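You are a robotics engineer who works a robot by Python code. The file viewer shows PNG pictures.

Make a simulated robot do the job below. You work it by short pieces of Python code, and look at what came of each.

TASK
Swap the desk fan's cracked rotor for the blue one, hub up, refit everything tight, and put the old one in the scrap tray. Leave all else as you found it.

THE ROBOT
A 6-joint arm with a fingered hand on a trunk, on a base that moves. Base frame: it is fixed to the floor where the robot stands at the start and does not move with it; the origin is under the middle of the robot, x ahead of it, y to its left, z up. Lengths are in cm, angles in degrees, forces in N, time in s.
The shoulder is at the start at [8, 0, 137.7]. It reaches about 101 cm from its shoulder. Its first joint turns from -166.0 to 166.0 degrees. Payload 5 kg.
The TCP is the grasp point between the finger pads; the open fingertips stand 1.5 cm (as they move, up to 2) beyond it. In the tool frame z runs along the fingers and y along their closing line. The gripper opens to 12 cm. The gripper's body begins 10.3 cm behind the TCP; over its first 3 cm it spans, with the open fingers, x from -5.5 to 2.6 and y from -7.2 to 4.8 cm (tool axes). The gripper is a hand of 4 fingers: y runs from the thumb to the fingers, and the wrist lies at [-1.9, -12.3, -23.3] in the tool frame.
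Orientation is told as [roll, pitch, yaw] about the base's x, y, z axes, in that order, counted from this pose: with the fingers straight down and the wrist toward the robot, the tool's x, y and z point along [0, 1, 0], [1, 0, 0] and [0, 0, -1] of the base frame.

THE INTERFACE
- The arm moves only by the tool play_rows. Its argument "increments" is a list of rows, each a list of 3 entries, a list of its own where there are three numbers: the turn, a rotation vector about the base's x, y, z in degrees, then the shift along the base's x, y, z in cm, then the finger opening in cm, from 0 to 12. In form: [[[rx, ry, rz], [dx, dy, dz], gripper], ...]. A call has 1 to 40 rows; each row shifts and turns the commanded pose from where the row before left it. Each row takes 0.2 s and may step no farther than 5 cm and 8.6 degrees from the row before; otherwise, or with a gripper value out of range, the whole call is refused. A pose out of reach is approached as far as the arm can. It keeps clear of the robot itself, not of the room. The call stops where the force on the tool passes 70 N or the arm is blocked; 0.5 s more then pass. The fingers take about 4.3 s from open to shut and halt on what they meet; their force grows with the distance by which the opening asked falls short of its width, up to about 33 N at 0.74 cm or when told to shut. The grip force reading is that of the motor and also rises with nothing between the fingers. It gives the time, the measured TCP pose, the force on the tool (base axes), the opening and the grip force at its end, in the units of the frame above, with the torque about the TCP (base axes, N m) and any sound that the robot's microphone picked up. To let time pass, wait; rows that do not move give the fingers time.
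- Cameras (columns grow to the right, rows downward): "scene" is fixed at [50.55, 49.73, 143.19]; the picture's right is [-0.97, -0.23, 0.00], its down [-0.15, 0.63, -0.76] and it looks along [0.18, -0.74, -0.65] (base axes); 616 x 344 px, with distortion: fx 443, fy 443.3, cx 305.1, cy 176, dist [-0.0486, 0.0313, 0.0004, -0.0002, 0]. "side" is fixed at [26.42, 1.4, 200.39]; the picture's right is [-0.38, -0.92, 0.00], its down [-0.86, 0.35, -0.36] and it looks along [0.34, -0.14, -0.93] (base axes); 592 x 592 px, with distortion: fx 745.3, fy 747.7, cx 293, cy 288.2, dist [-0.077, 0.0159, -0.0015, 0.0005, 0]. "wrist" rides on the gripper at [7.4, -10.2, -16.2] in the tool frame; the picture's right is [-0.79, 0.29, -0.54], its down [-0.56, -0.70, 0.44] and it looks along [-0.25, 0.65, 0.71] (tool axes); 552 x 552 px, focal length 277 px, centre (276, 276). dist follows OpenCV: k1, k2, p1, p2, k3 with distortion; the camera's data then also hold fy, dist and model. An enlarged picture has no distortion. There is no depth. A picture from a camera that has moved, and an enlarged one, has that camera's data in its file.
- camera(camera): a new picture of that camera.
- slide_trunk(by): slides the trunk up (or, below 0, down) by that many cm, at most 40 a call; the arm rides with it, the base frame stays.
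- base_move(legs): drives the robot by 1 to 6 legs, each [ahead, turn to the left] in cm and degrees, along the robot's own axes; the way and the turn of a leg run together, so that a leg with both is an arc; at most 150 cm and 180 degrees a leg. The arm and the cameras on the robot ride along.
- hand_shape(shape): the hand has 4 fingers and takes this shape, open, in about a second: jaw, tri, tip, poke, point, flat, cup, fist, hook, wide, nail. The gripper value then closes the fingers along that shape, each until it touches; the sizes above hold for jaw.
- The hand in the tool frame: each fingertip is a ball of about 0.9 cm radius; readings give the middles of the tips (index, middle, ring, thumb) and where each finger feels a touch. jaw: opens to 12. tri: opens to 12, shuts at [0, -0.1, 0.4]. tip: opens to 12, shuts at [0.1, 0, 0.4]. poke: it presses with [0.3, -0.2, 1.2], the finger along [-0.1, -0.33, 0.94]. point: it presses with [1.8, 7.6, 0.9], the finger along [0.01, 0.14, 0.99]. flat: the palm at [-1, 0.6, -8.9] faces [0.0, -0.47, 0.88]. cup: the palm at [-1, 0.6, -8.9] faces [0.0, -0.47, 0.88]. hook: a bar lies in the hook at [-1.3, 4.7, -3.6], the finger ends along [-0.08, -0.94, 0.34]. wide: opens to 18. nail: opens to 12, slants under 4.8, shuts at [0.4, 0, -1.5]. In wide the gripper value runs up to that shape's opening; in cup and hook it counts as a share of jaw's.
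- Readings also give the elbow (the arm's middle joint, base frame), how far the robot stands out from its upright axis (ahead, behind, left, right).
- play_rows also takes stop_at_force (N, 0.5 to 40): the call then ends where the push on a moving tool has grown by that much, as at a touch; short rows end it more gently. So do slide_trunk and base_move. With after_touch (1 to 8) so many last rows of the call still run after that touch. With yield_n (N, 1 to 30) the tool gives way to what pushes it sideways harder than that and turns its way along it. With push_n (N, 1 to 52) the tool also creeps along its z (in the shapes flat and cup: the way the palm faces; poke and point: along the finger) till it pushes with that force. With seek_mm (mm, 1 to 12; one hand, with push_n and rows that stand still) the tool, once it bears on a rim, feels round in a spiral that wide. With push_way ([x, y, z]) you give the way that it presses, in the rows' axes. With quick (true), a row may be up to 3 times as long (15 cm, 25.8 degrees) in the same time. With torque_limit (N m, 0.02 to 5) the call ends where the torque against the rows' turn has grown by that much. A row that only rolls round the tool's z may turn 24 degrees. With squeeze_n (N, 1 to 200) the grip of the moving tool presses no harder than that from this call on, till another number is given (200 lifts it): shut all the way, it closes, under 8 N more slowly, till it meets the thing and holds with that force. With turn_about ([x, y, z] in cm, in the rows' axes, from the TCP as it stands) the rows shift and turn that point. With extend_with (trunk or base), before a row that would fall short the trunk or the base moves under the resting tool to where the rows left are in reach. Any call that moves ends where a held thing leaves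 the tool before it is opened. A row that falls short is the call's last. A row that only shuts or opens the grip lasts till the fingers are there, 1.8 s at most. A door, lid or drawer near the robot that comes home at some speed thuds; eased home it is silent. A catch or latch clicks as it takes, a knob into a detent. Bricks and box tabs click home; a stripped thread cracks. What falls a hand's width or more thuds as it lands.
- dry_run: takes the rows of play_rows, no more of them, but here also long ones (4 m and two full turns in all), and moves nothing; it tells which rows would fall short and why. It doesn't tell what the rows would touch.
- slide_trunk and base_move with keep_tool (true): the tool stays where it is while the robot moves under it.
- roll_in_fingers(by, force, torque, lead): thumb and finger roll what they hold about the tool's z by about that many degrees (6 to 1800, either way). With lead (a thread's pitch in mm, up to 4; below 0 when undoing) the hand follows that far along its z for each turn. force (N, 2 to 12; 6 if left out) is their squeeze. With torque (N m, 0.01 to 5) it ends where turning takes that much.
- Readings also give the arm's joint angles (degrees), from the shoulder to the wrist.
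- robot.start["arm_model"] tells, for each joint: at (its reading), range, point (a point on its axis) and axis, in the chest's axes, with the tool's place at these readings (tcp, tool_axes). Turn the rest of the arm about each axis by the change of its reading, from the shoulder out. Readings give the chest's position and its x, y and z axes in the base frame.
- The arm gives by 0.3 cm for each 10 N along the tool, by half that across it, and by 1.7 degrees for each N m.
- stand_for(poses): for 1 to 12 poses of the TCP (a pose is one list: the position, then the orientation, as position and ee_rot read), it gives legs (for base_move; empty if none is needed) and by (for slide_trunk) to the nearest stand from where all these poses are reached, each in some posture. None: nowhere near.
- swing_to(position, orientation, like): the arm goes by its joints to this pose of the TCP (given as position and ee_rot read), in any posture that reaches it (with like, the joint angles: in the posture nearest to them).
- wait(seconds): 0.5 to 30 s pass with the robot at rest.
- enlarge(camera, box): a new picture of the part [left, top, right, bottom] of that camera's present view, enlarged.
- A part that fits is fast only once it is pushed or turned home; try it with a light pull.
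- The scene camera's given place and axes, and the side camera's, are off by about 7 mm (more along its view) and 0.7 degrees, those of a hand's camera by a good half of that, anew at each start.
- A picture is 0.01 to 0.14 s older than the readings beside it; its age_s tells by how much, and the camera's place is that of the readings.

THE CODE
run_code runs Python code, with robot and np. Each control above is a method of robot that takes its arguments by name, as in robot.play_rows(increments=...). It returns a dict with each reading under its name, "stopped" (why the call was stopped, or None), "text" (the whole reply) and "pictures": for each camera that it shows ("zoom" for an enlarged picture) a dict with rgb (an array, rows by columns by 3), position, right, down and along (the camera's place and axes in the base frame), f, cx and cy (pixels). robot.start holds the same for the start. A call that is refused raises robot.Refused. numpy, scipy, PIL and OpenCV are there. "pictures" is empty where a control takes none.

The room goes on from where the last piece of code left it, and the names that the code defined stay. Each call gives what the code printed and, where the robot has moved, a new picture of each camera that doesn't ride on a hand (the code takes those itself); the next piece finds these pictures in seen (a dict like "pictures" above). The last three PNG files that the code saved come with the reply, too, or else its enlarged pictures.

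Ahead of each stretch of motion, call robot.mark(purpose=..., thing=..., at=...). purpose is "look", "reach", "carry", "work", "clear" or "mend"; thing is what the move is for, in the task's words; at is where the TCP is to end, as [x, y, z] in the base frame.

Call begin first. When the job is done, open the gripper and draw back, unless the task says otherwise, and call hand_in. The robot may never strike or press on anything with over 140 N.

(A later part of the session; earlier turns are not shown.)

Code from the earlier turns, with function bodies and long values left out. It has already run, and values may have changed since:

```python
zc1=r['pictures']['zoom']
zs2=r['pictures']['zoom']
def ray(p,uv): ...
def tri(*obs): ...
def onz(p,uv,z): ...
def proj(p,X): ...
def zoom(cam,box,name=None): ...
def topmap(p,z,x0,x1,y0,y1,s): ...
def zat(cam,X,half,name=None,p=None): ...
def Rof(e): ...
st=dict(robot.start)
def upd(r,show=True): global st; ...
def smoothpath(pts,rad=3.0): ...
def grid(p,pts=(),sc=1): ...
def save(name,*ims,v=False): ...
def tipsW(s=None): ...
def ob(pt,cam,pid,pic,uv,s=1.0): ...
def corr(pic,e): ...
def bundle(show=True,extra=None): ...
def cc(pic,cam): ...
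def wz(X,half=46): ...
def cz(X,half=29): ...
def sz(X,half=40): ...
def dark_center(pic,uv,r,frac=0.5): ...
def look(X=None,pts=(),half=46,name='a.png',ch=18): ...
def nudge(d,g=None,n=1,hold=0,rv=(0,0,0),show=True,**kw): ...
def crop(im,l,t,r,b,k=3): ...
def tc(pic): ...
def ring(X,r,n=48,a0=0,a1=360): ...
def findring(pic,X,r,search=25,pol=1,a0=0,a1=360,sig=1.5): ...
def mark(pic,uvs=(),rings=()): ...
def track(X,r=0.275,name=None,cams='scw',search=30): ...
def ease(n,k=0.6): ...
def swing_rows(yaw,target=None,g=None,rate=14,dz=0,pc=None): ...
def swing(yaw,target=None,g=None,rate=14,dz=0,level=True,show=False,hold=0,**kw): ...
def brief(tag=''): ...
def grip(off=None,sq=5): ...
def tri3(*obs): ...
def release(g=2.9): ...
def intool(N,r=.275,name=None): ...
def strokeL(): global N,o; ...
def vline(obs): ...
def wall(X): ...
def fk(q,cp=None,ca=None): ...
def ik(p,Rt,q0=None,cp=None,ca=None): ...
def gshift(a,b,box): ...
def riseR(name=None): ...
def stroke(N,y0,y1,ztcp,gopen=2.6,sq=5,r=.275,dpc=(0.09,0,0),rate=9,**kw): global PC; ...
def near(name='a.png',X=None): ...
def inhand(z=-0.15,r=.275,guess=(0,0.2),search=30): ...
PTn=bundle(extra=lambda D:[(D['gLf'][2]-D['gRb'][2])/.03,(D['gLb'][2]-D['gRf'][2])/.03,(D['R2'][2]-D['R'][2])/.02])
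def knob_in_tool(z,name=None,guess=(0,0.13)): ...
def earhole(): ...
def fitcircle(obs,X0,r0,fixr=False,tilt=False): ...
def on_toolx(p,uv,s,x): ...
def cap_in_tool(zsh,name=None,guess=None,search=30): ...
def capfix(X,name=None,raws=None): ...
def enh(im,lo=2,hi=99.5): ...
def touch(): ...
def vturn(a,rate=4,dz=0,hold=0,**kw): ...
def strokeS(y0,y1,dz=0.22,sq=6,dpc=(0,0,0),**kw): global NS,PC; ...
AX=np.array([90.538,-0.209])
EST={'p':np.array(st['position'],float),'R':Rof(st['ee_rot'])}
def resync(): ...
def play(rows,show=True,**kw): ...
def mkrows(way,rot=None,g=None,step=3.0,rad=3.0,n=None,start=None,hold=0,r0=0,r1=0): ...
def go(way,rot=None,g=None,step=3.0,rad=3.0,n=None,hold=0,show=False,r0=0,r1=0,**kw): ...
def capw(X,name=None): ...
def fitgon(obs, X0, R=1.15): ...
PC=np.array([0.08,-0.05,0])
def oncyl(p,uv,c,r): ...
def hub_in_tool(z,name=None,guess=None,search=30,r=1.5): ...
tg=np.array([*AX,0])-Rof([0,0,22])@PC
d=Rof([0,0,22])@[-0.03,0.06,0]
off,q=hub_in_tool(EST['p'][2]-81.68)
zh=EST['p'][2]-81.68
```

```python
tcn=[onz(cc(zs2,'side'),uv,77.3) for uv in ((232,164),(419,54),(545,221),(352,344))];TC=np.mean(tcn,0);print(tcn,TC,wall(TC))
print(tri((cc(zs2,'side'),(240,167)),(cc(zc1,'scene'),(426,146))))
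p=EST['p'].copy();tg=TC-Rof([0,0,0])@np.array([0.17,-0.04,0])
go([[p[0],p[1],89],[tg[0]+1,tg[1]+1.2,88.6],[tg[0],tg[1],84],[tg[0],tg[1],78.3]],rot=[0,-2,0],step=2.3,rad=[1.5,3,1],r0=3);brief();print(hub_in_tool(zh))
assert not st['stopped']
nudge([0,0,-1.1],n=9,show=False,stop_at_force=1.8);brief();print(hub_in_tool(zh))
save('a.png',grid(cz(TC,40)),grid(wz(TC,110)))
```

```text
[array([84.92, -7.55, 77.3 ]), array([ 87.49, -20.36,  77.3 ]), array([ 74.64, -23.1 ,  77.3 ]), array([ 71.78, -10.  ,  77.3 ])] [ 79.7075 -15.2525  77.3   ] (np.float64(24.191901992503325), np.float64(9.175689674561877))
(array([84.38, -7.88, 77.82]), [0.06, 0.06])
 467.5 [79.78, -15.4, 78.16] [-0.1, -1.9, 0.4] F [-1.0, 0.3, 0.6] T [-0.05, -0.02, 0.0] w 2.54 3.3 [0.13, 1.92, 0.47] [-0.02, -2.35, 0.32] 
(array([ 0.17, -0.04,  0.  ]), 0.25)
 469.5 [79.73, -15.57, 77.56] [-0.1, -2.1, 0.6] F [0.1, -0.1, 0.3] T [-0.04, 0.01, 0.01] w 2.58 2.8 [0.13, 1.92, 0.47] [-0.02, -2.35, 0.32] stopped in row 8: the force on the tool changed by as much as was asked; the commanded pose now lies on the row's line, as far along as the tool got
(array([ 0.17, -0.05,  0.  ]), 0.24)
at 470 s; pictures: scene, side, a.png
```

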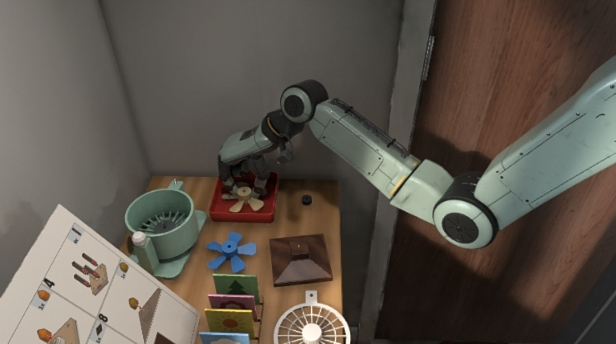

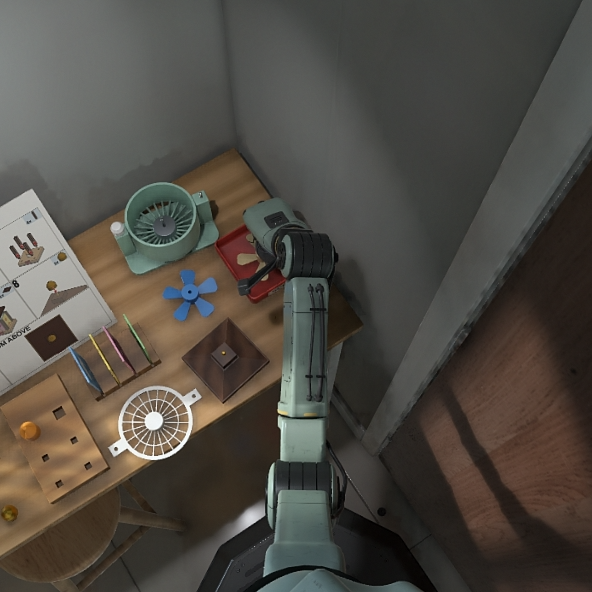

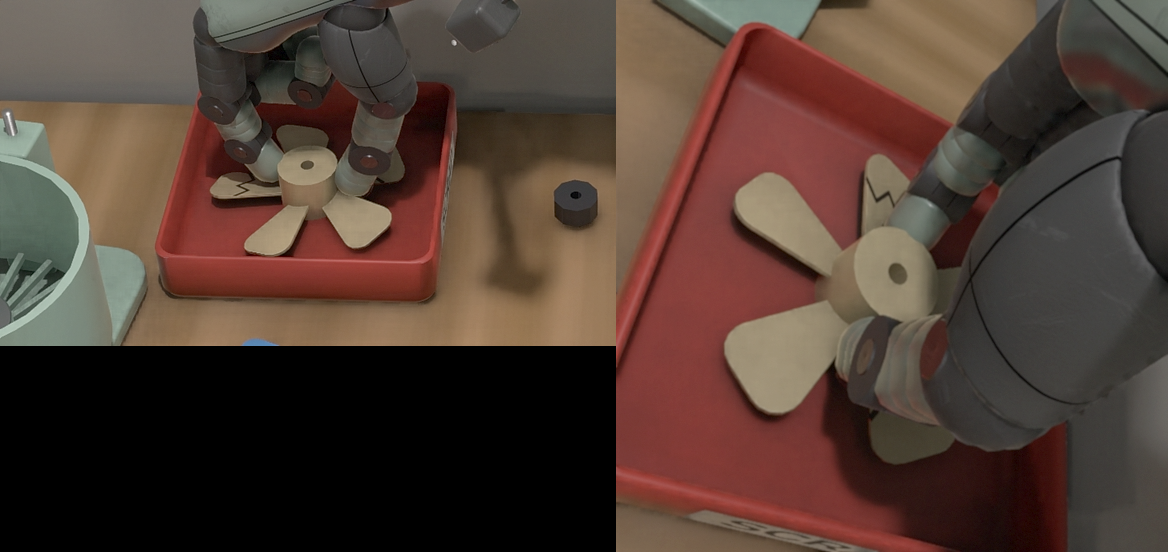

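```python
robot.mark(purpose='clear',thing="cracked rotor",at=[79.7,-15.5,82])
release(3.9);brief()
shs=sz([*AX,81.5],18);shc=cz([*AX,81.5],13);shs2=sz([*AX,81],42)
o=track(PTn['B'],r=0.33,cams='sc');B,e=tri3(o['s'][:2],o['c'][:2]);print(B,e)
robot.mark(purpose='reach',thing="blue rotor",at=[77.5,-0.3,77.4])
PC=np.array([0.1,-0.08,0]);tg=B-Rof([0,0,-16.5])@PC;p=EST['p'].copy()
go([[p[0]-0.3,p[1],82.5],[tg[0]-0.5,tg[1],82.5],[tg[0],tg[1],79.5],[tg[0],tg[1],78.1]],rot=[0,-2,-16.5],step=2.5,rad=[1.8,1.5,0.5],r0=2,r1=2);brief()
off,q=hub_in_tool(EST['p'][2]-B[2],'b.png');print(off,q)
save('a.png',grid(shs),grid(shc),grid(shs2))
```

```text
471.2 [79.74, -15.57, 77.53] [-0.1, -1.9, 0.6] F [0.01, 0.05, 0.54] T [0.03, 0.0, -0.01] w 3.83 0.2 [-0.02, 2.96, 0.58] [0.02, -2.99, 0.37] 
[77.51676716 -0.25966272 77.3159215 ] 0.0012246669869988092
 474.3 [77.56, -0.06, 78.18] [0.5, -2.2, -17.0] F [0.9, -0.2, 0.5] T [0.04, 0.01, 0.04] w 3.81 0.0 [-0.02, 2.96, 0.58] [0.02, -2.99, 0.37] 
[-0.09 -0.19  0.81] 0.18
at 474 s; pictures: scene, side, b.png, a.png
```

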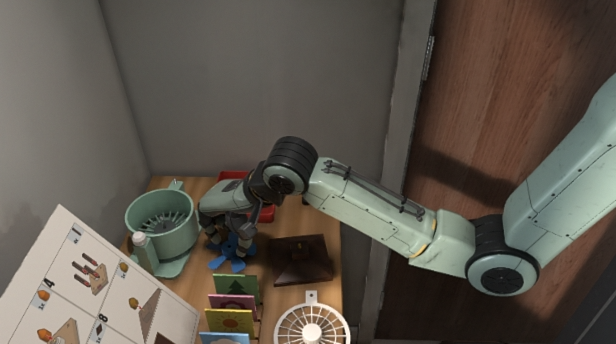

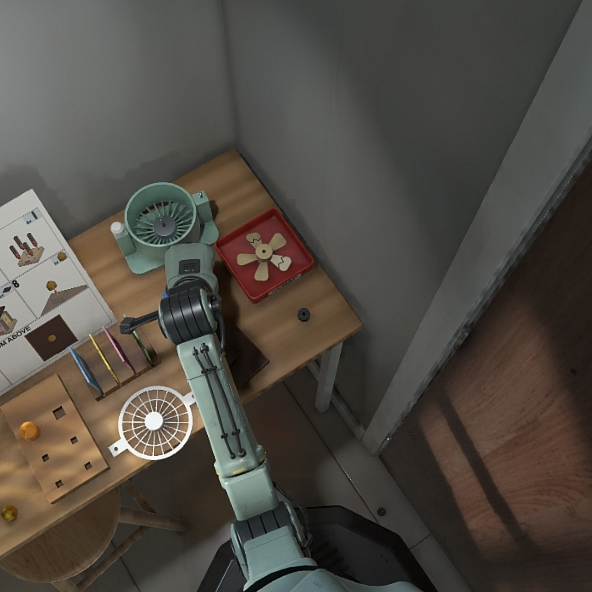

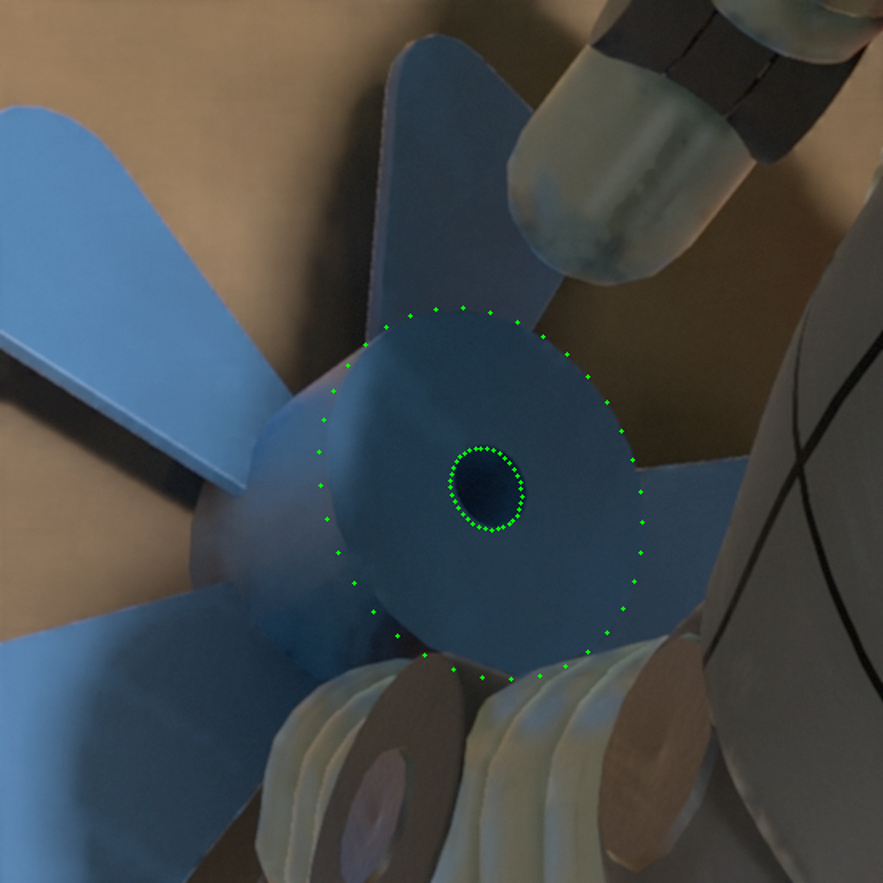

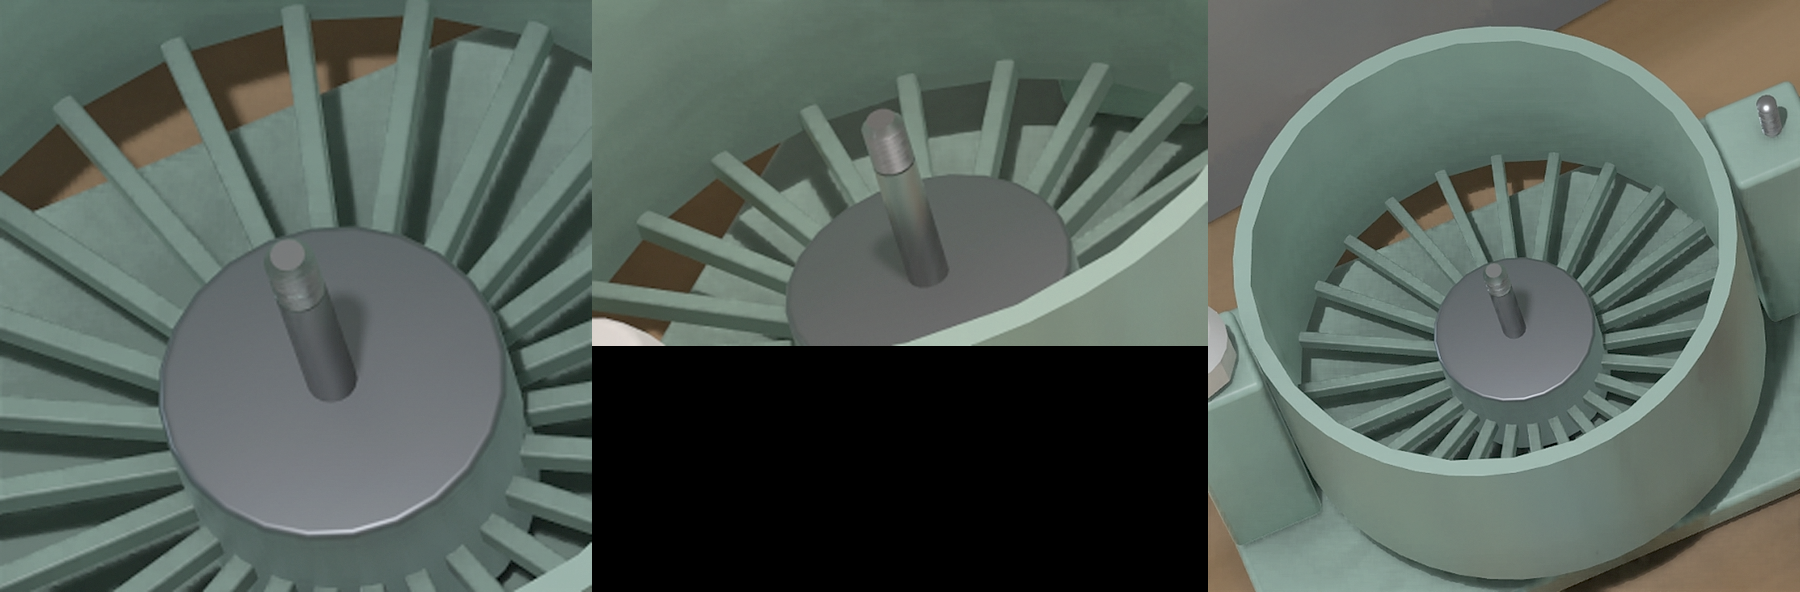

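```python
SH,e=tri3((cc(shs,'side'),(287,254.5)),(cc(shc,'scene'),(290,118.5)));print(SH,e)
def bore_in_tool(z,name=None,guess=None):
    guess=PC if guess is None else guess
    w=zoom('wrist',[215,285,307,377]);p=tc(w);uv,q=findring(p,[guess[0],guess[1],z],0.35,35,pol=1)
    X=onz(p,uv,z)
    if name: save(name,crop(mark(p,rings=[(X,1.5),(X,.35),(X+[0,0,2.4],1.5)]),0,0,552,552,1.6))
    return X,round(q,2)
d=Rof([0,0,-16.5])@[-0.16,-0.12,0]
nudge([d[0],d[1],-0.7],n=4,g=3.5,show=False,stop_at_force=2);brief();print(touch())
zh=EST['p'][2]-B[2];off,q=bore_in_tool(zh);print(off,q)
grip(PC+0.7*(off-PC),4);nudge([0,0,0],n=1,show=False);brief();print(touch());print(bore_in_tool(zh))
robot.mark(purpose='carry',thing="blue rotor",at=[*SH[:2].round(1),81.8])
nudge([0,0,1.0],n=3,show=False);brief();print(touch());print(bore_in_tool(zh,'b.png'));near()
```

```text
[90.52564877 -0.21010858 82.64265457] 0.0058718272970880924
 475.5 [77.44, -0.2, 77.55] [0.5, -2.2, -17.0] F [0.4, -0.3, 0.1] T [-0.01, 0.02, 0.0] w 3.43 0.1 [0.16, 2.68, 0.48] [-0.04, -2.73, 0.29] 
[]
[ 0.06 -0.05  0.15] 0.29
 477.2 [77.44, -0.21, 77.59] [0.5, -2.2, -17.0] F [0.08, -0.57, 0.02] T [-0.02, 0.0, 0.01] w 2.17 4.2 [0.14, 1.93, 0.49] [-0.01, -2.26, 0.45] 
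['touch: [[0.06, 1.28, 0.54], -, -, [0.16, -1.47, 0.39]]']
(array([ 0.07, -0.14,  0.15]), 0.29)
 478.2 [77.29, -0.37, 78.63] [0.5, -2.2, -17.0] F [-0.9, -0.3, 0.1] T [0.02, -0.01, 0.0] w 2.17 3.8 [0.14, 1.93, 0.49] [-0.01, -2.38, 0.46] 
['touch: [[0.08, 1.19, 0.45], -, -, [0.08, -1.48, 0.48]]']
(array([ 0.08, -0.16,  0.15]), 0.3)
at 478 s; pictures: scene, side, b.png, a.png
```

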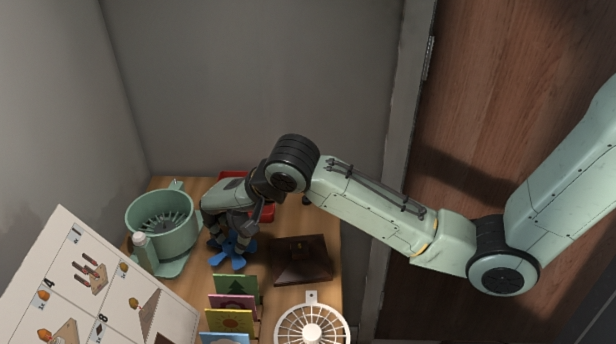

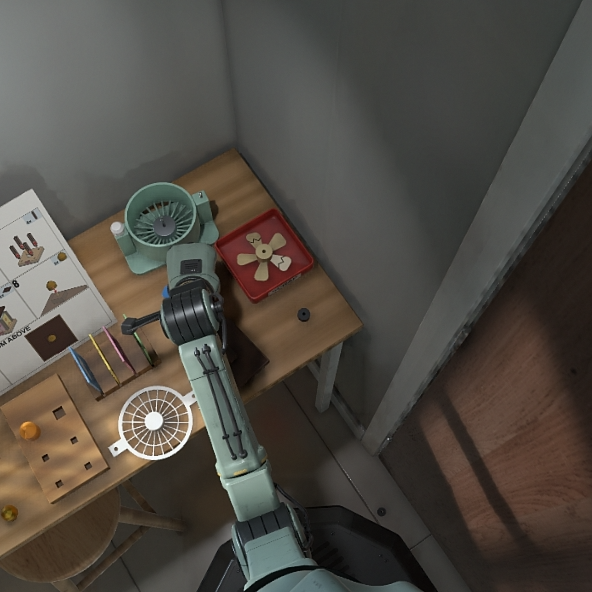

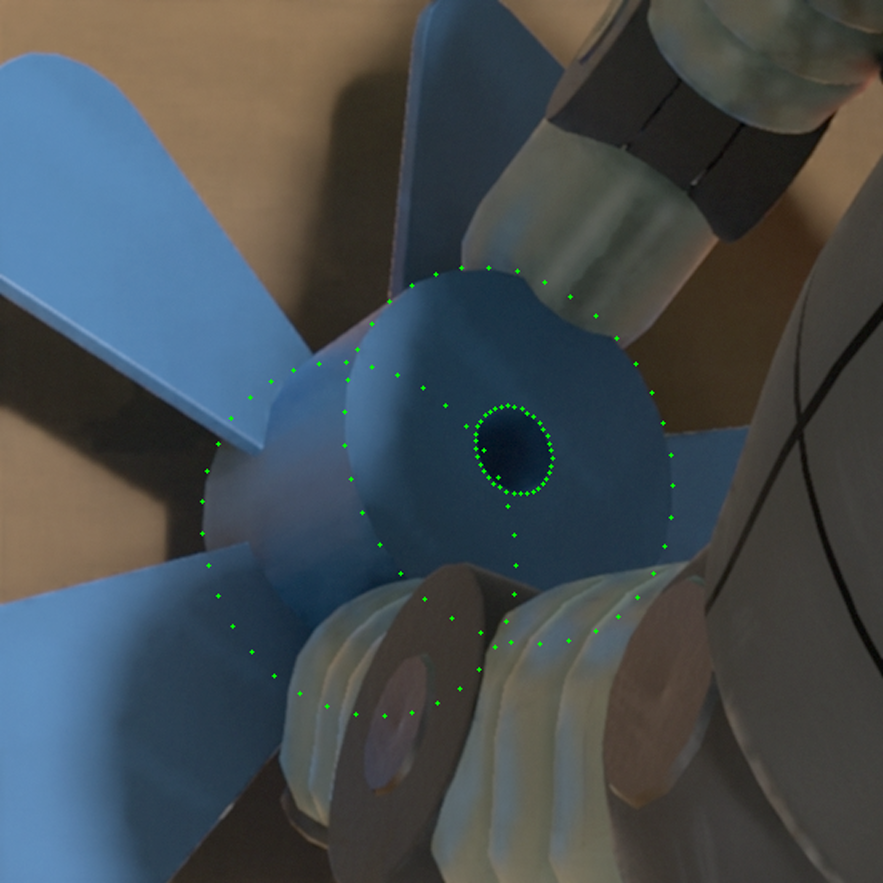

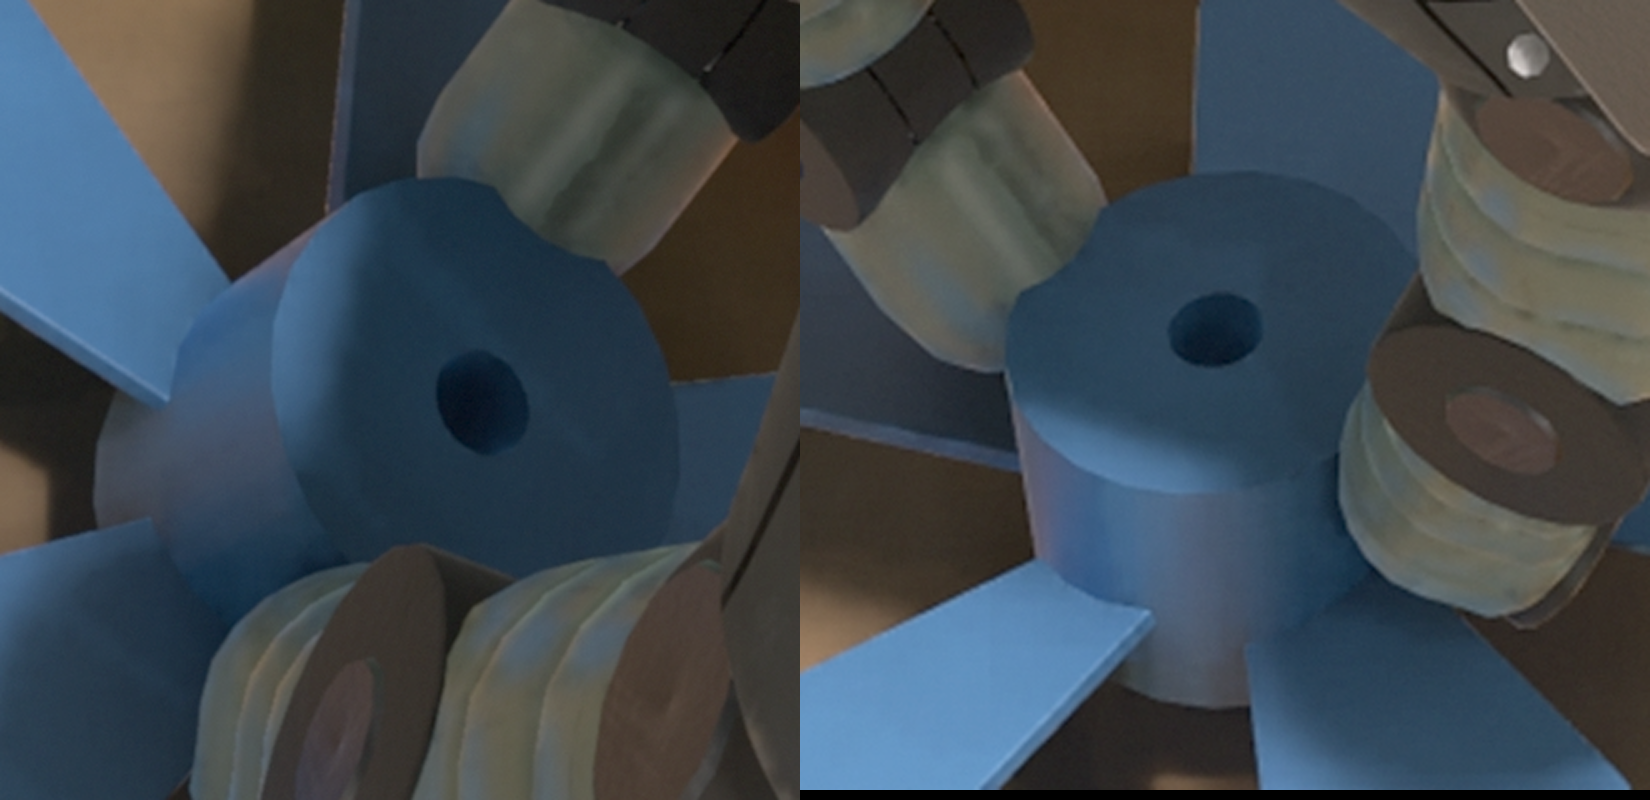

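```python
HB=np.array([0.08,-0.14,0.2]);Rg=Rof([0.4,-2.1,55]);tg=np.array([SH[0],SH[1],85.5])-Rg@HB;p=EST['p'].copy()
go([[p[0],p[1],88.8],[tg[0],tg[1],88.8],tg],rot=Rg,step=2.2,rad=[2,1.3],r0=2,r1=2);brief();print(touch());print(bore_in_tool(zh,'b.png'))
def hubfix(X,name=None):
    ps,pc=cc(sz(X-[0,0,1],22),'side'),cc(cz(X-[0,0,1.3],16),'scene')
    a,qa=findring(ps,X,.35,30);b,qb=findring(pc,X,.35,30);Y,e=tri3((ps,a),(pc,b))
    rs=[(Y,1.5),(Y,.35),(Y-[0,0,2.4],1.5)]
    if name: save(name,crop(mark(ps,rings=rs),0,0,592,592,1.4),crop(mark(pc,rings=rs),100,0,500,346,2.4))
    return Y.round(3),round(e,3),round(qa,2),round(qb,2)
hf=hubfix(np.array([SH[0],SH[1],85.5]),'a.png');print(hf,SH)
```

```text
482.1 [90.61, -0.17, 85.79] [0.5, -1.8, 54.9] F [-0.5, 0.8, -1.0] T [-0.02, -0.01, 0.0] w 2.13 4.2 [0.14, 1.93, 0.49] [-0.01, -2.38, 0.46] 
['touch: [[0.09, 1.24, 0.53], -, -, [0.09, -1.52, 0.41]]']
(array([ 0.07, -0.17,  0.15]), 0.39)
(array([90.423, -0.327, 85.562]), 0.001, 0.42, 0.43) [90.52564877 -0.21010858 82.64265457]
at 482 s; pictures: scene, side, b.png, a.png
```

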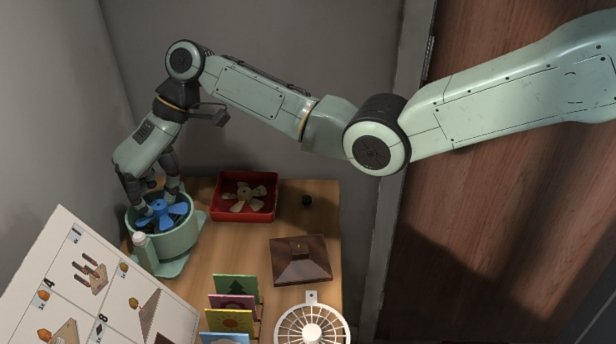

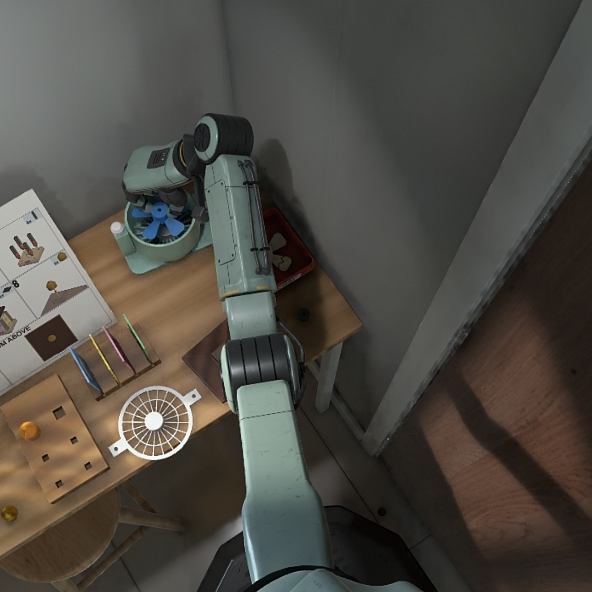

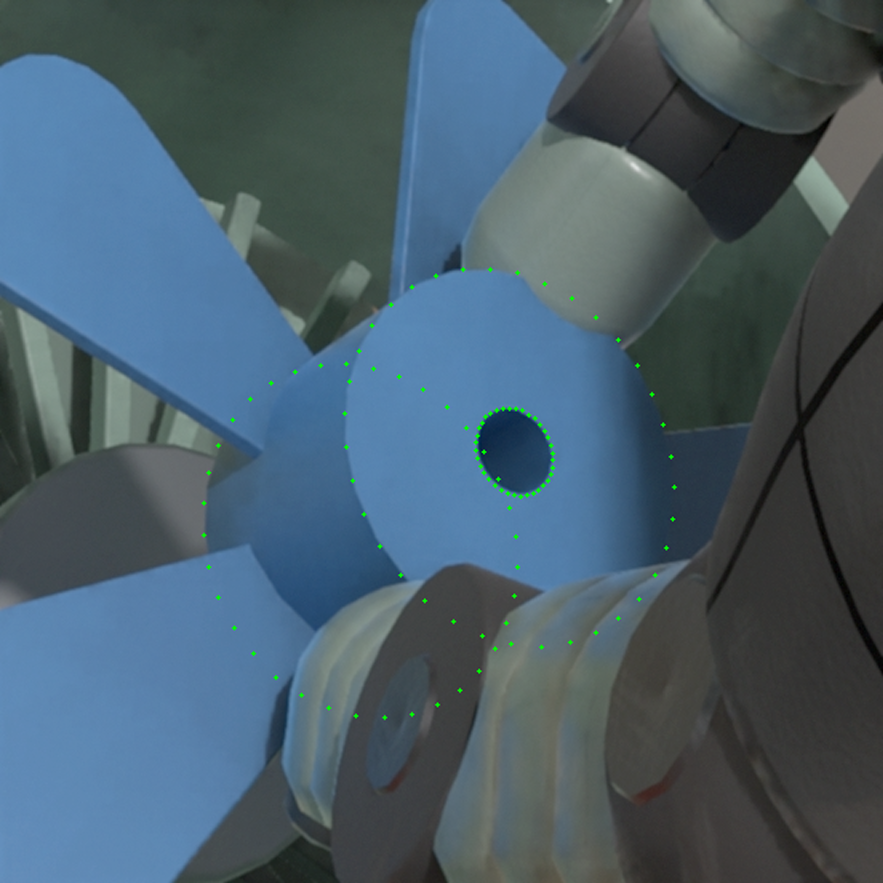

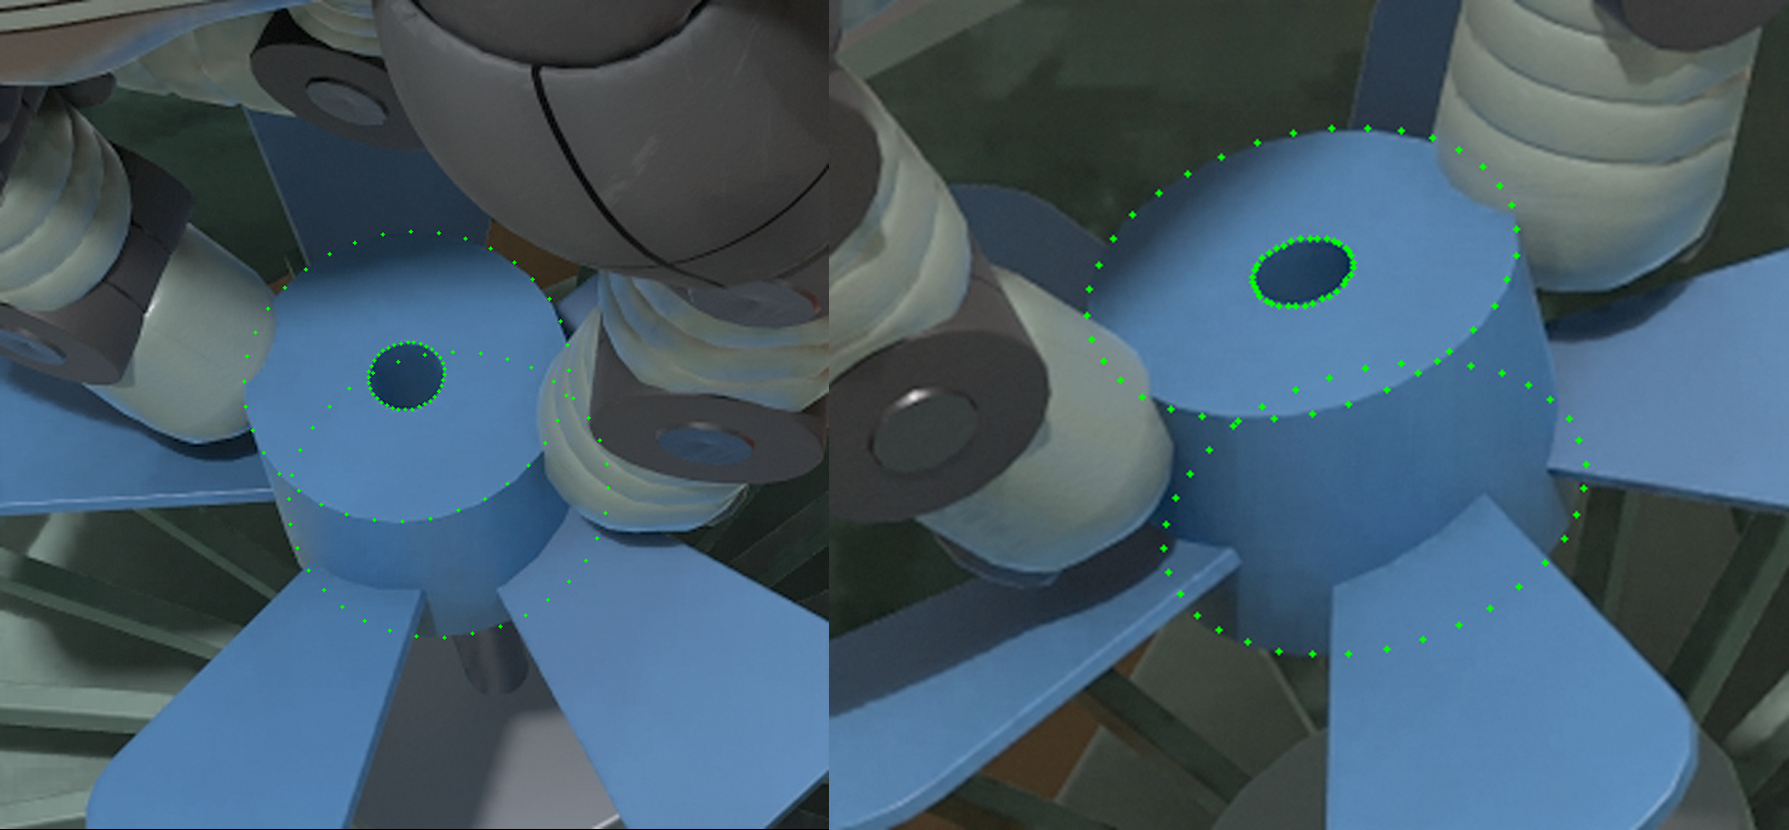

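```python
nudge([0.08,0.10,-0.3],n=1,show=False);hf=hubfix(hf[0]+[.08,.1,-.3]);print(hf)
err=SH[:2]-[0.02,0.01]-hf[0][:2];print(err);assert np.abs(err).max()<0.2
play([[[0,0,0],[0.7*err[0],0.7*err[1],-0.1],0.0]]+[[[0,0,0],[0,0,-0.13],0.0]]*7,False,stop_at_force=1.8);brief()
hf=hubfix(np.array([SH[0],SH[1],st['position'][2]-0.2]),'a.png');print(hf);print(bore_in_tool(zh))
```

```text
(array([90.49 , -0.297, 85.154]), 0.005, 0.42, 0.42)
[0.01564877 0.07689142]
 484.7 [90.61, 0.02, 84.33] [0.5, -1.8, 54.9] F [0.6, -0.3, -0.4] T [-0.02, -0.01, -0.03] w 2.13 3.5 [0.14, 1.93, 0.49] [-0.01, -2.38, 0.46] 
(array([90.498, -0.164, 84.149]), 0.005, 0.42, 0.43)
(array([ 0.06, -0.17,  0.15]), 0.39)
at 485 s; pictures: scene, side, a.png
```

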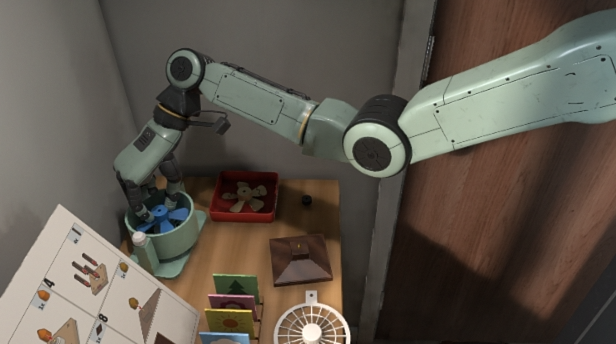

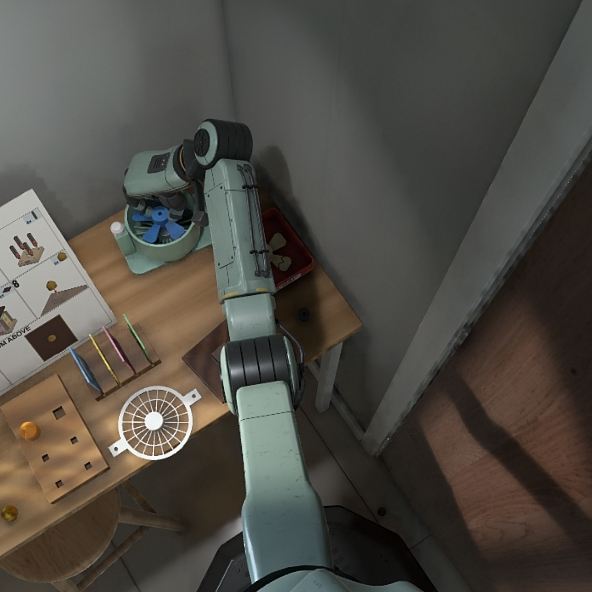

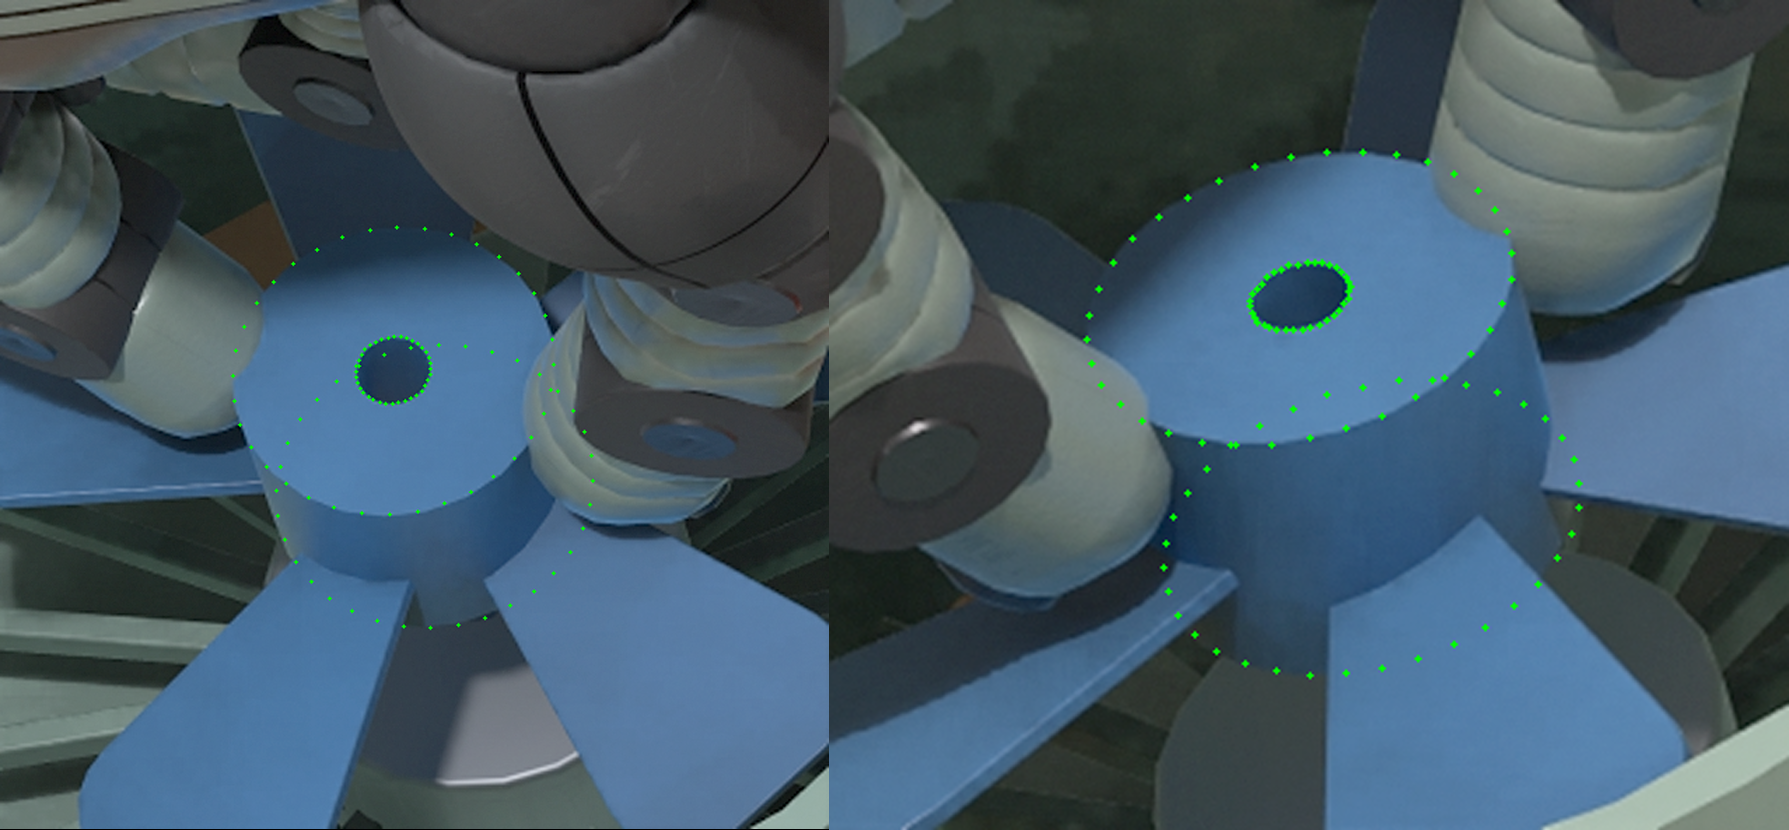

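```python
play([[[0,0,0],[0,-0.005,-0.3],0.0]]*7+[[[0,0,0],[0,0,-0.13],0.0]]*6,False,stop_at_force=2.5);brief()
hf=hubfix(np.array([SH[0],SH[1],st['position'][2]-0.2]),'a.png');print(hf)
```

```text
485.7 [90.63, 0.01, 84.3] [0.3, -2.0, 54.9] F [0.1, -0.1, 0.7] T [0.03, 0.0, 0.02] w 2.13 4.1 [0.14, 1.93, 0.49] [-0.01, -2.38, 0.46] stopped in row 2: the force on the tool changed by as much as was asked; the commanded pose now lies on the row's line, as far along as the tool got
(array([90.531, -0.18 , 84.148]), 0.006, 0.42, 0.43)
at 486 s; pictures: scene, side, a.png
```

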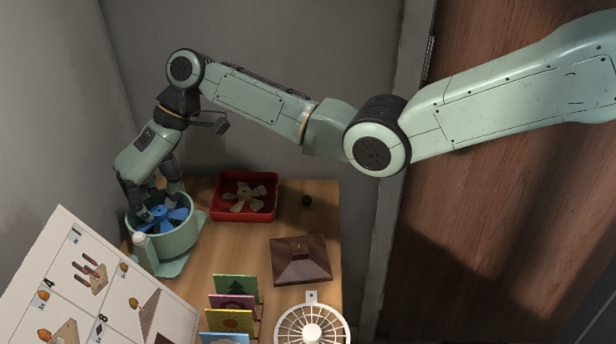

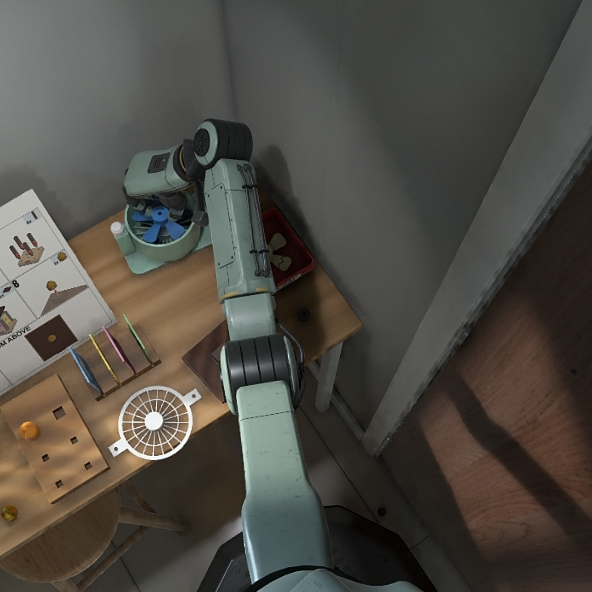

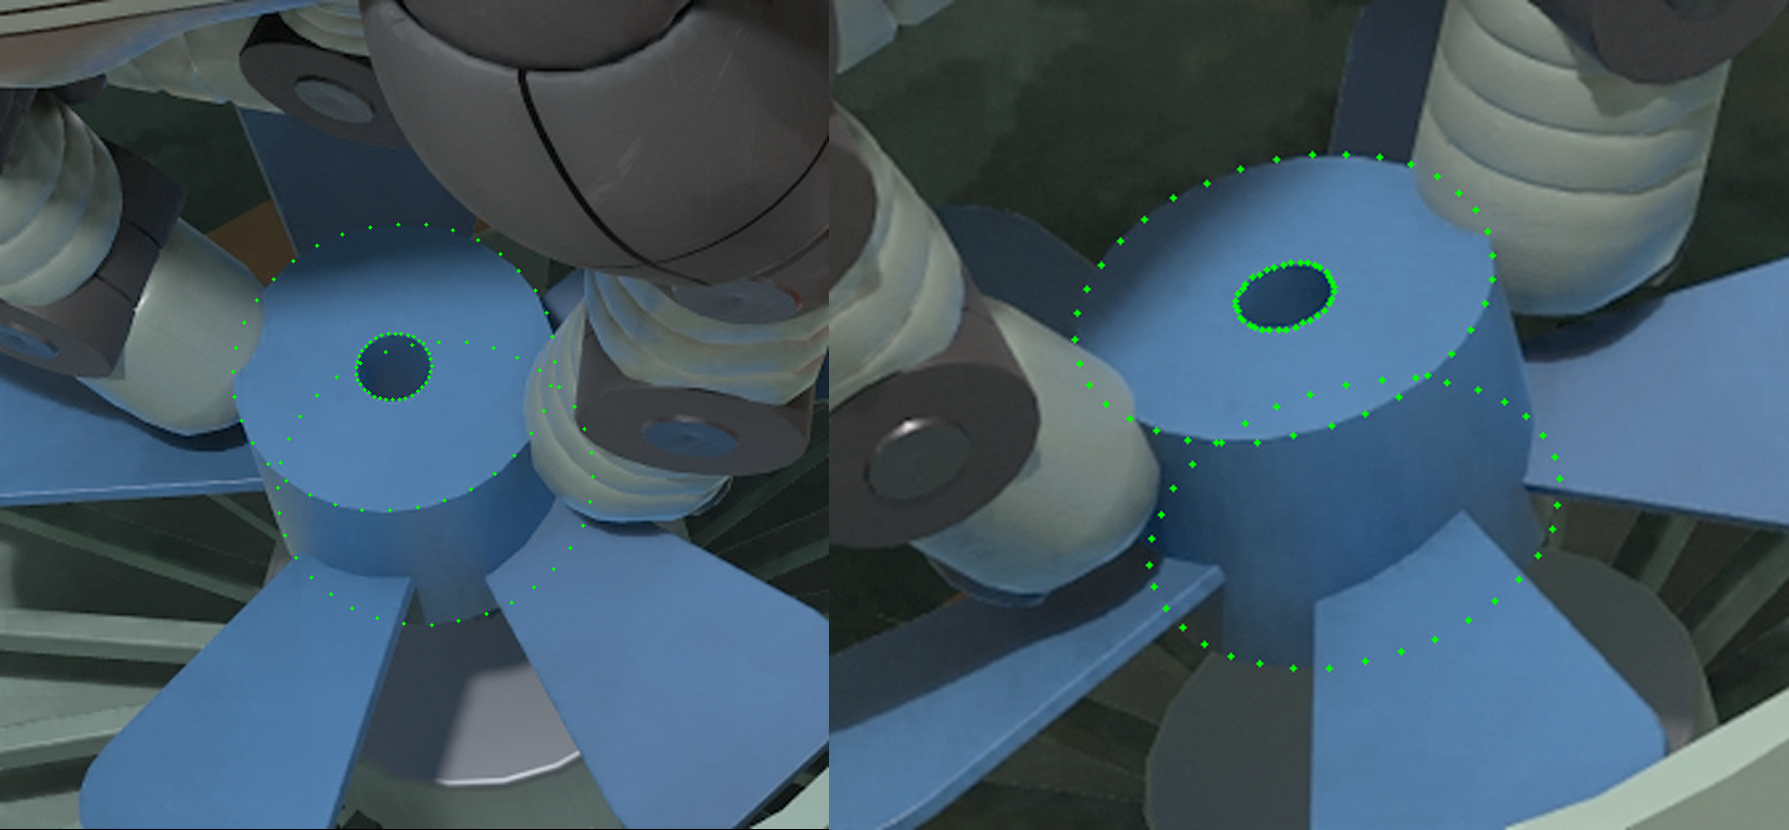

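```python
ab=(Rof(st['ee_rot'])@HB).tolist()
play([[[0,0,-1.5],[-0.05,-0.07,0],0.0]]+[[[0,0,-1.5],[0,0,-0.1],0.0]]*5,False,stop_at_force=3,turn_about=ab);brief()
hf=hubfix(np.array([SH[0],SH[1],st['position'][2]-0.2]),'a.png');print(hf);print(bore_in_tool(zh))
```

```text
487.4 [90.68, -0.25, 83.74] [0.4, -2.2, 46.0] F [0.7, -0.4, -0.6] T [0.02, -0.06, 0.0] w 2.12 4.1 [0.14, 1.93, 0.49] [-0.01, -2.38, 0.46] 
(array([90.564, -0.279, 83.707]), 0.009, 0.41, 0.42)
(array([ 0.06, -0.17,  0.15]), 0.38)
at 487 s; pictures: scene, side, a.png
```

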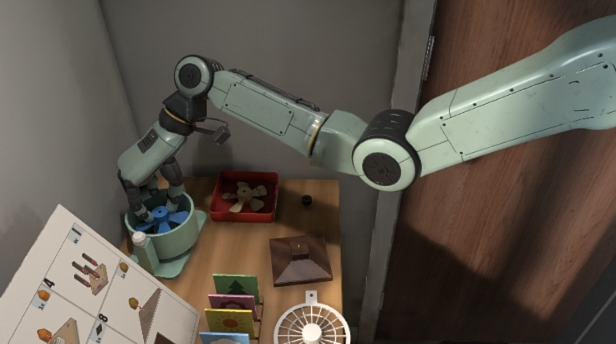

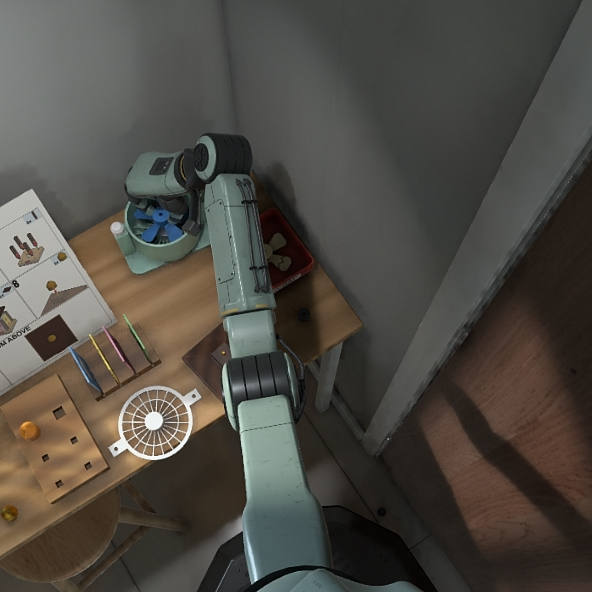

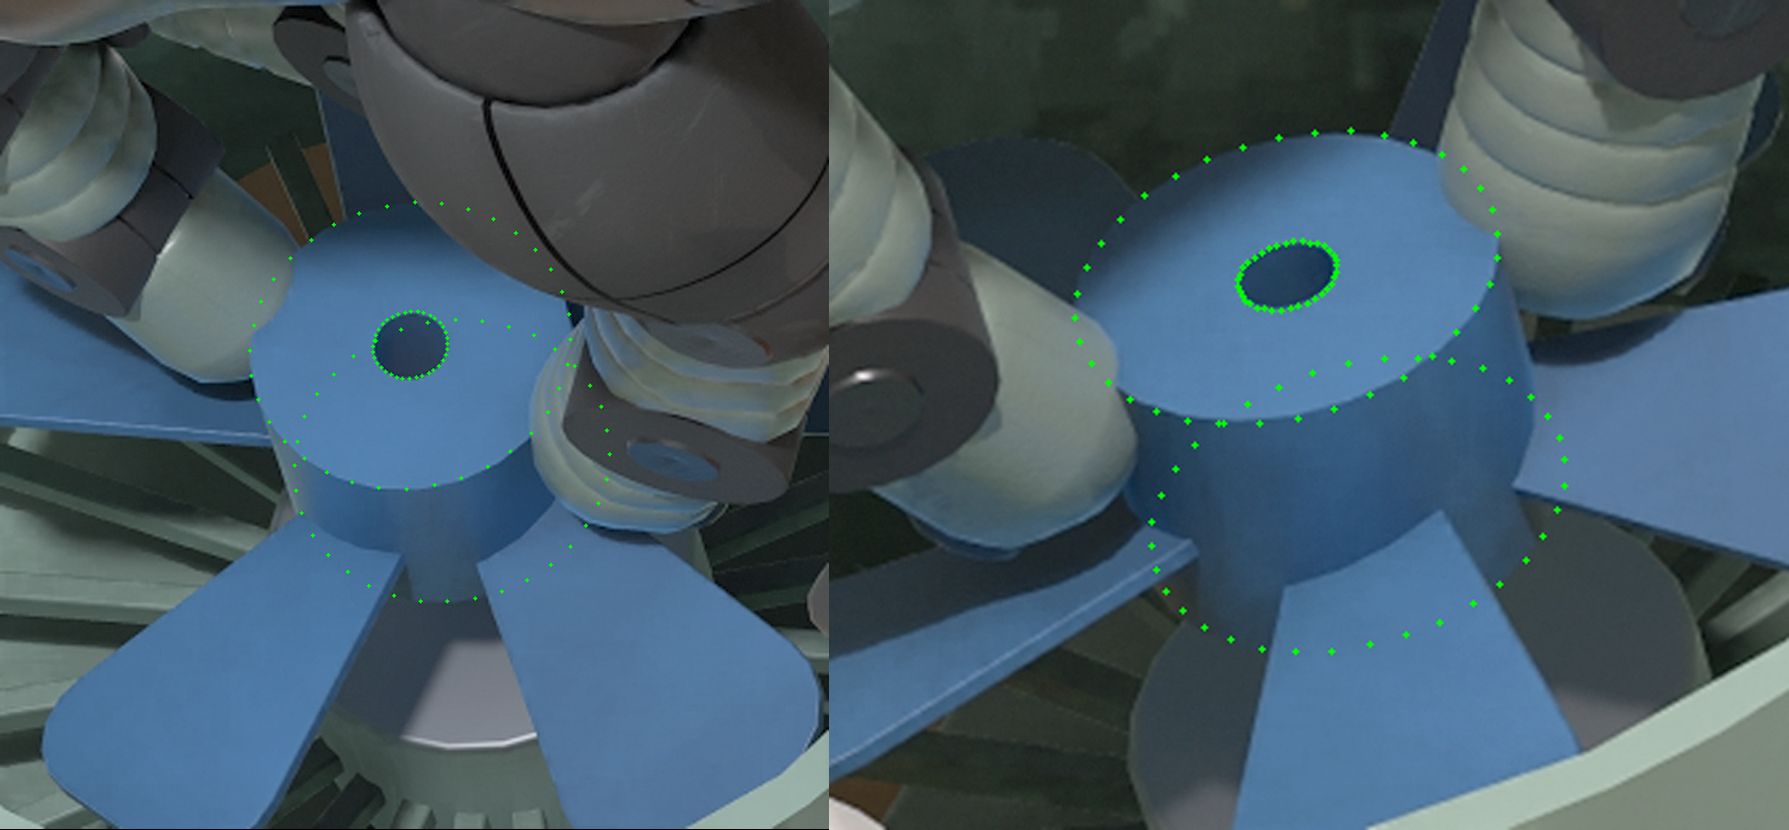

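```python
play([[[0,0,0],[-0.008,0.01,-0.3],0.0]]*6+[[[0,0,0],[0,0,-0.12],0.0]]*6,False,stop_at_force=3);brief()
hf=hubfix(np.array([SH[0],SH[1],st['position'][2]-0.15]),'a.png');print(hf);print(hub_in_tool(zh,'b.png'))
```

```text
489.9 [90.68, -0.27, 81.86] [0.4, -2.2, 46.0] F [0.6, -0.3, 0.1] T [-0.01, 0.0, 0.01] w 2.11 4.1 [0.14, 1.93, 0.49] [-0.08, -2.29, 0.43] stopped in row 10: the force on the tool changed by as much as was asked; the commanded pose now lies on the row's line, as far along as the tool got
(array([90.503, -0.204, 81.729]), 0.0, 0.21, 0.17)
(array([ 0.02, -0.14,  0.15]), 0.23)
at 490 s; pictures: scene, side, a.png, b.png
```

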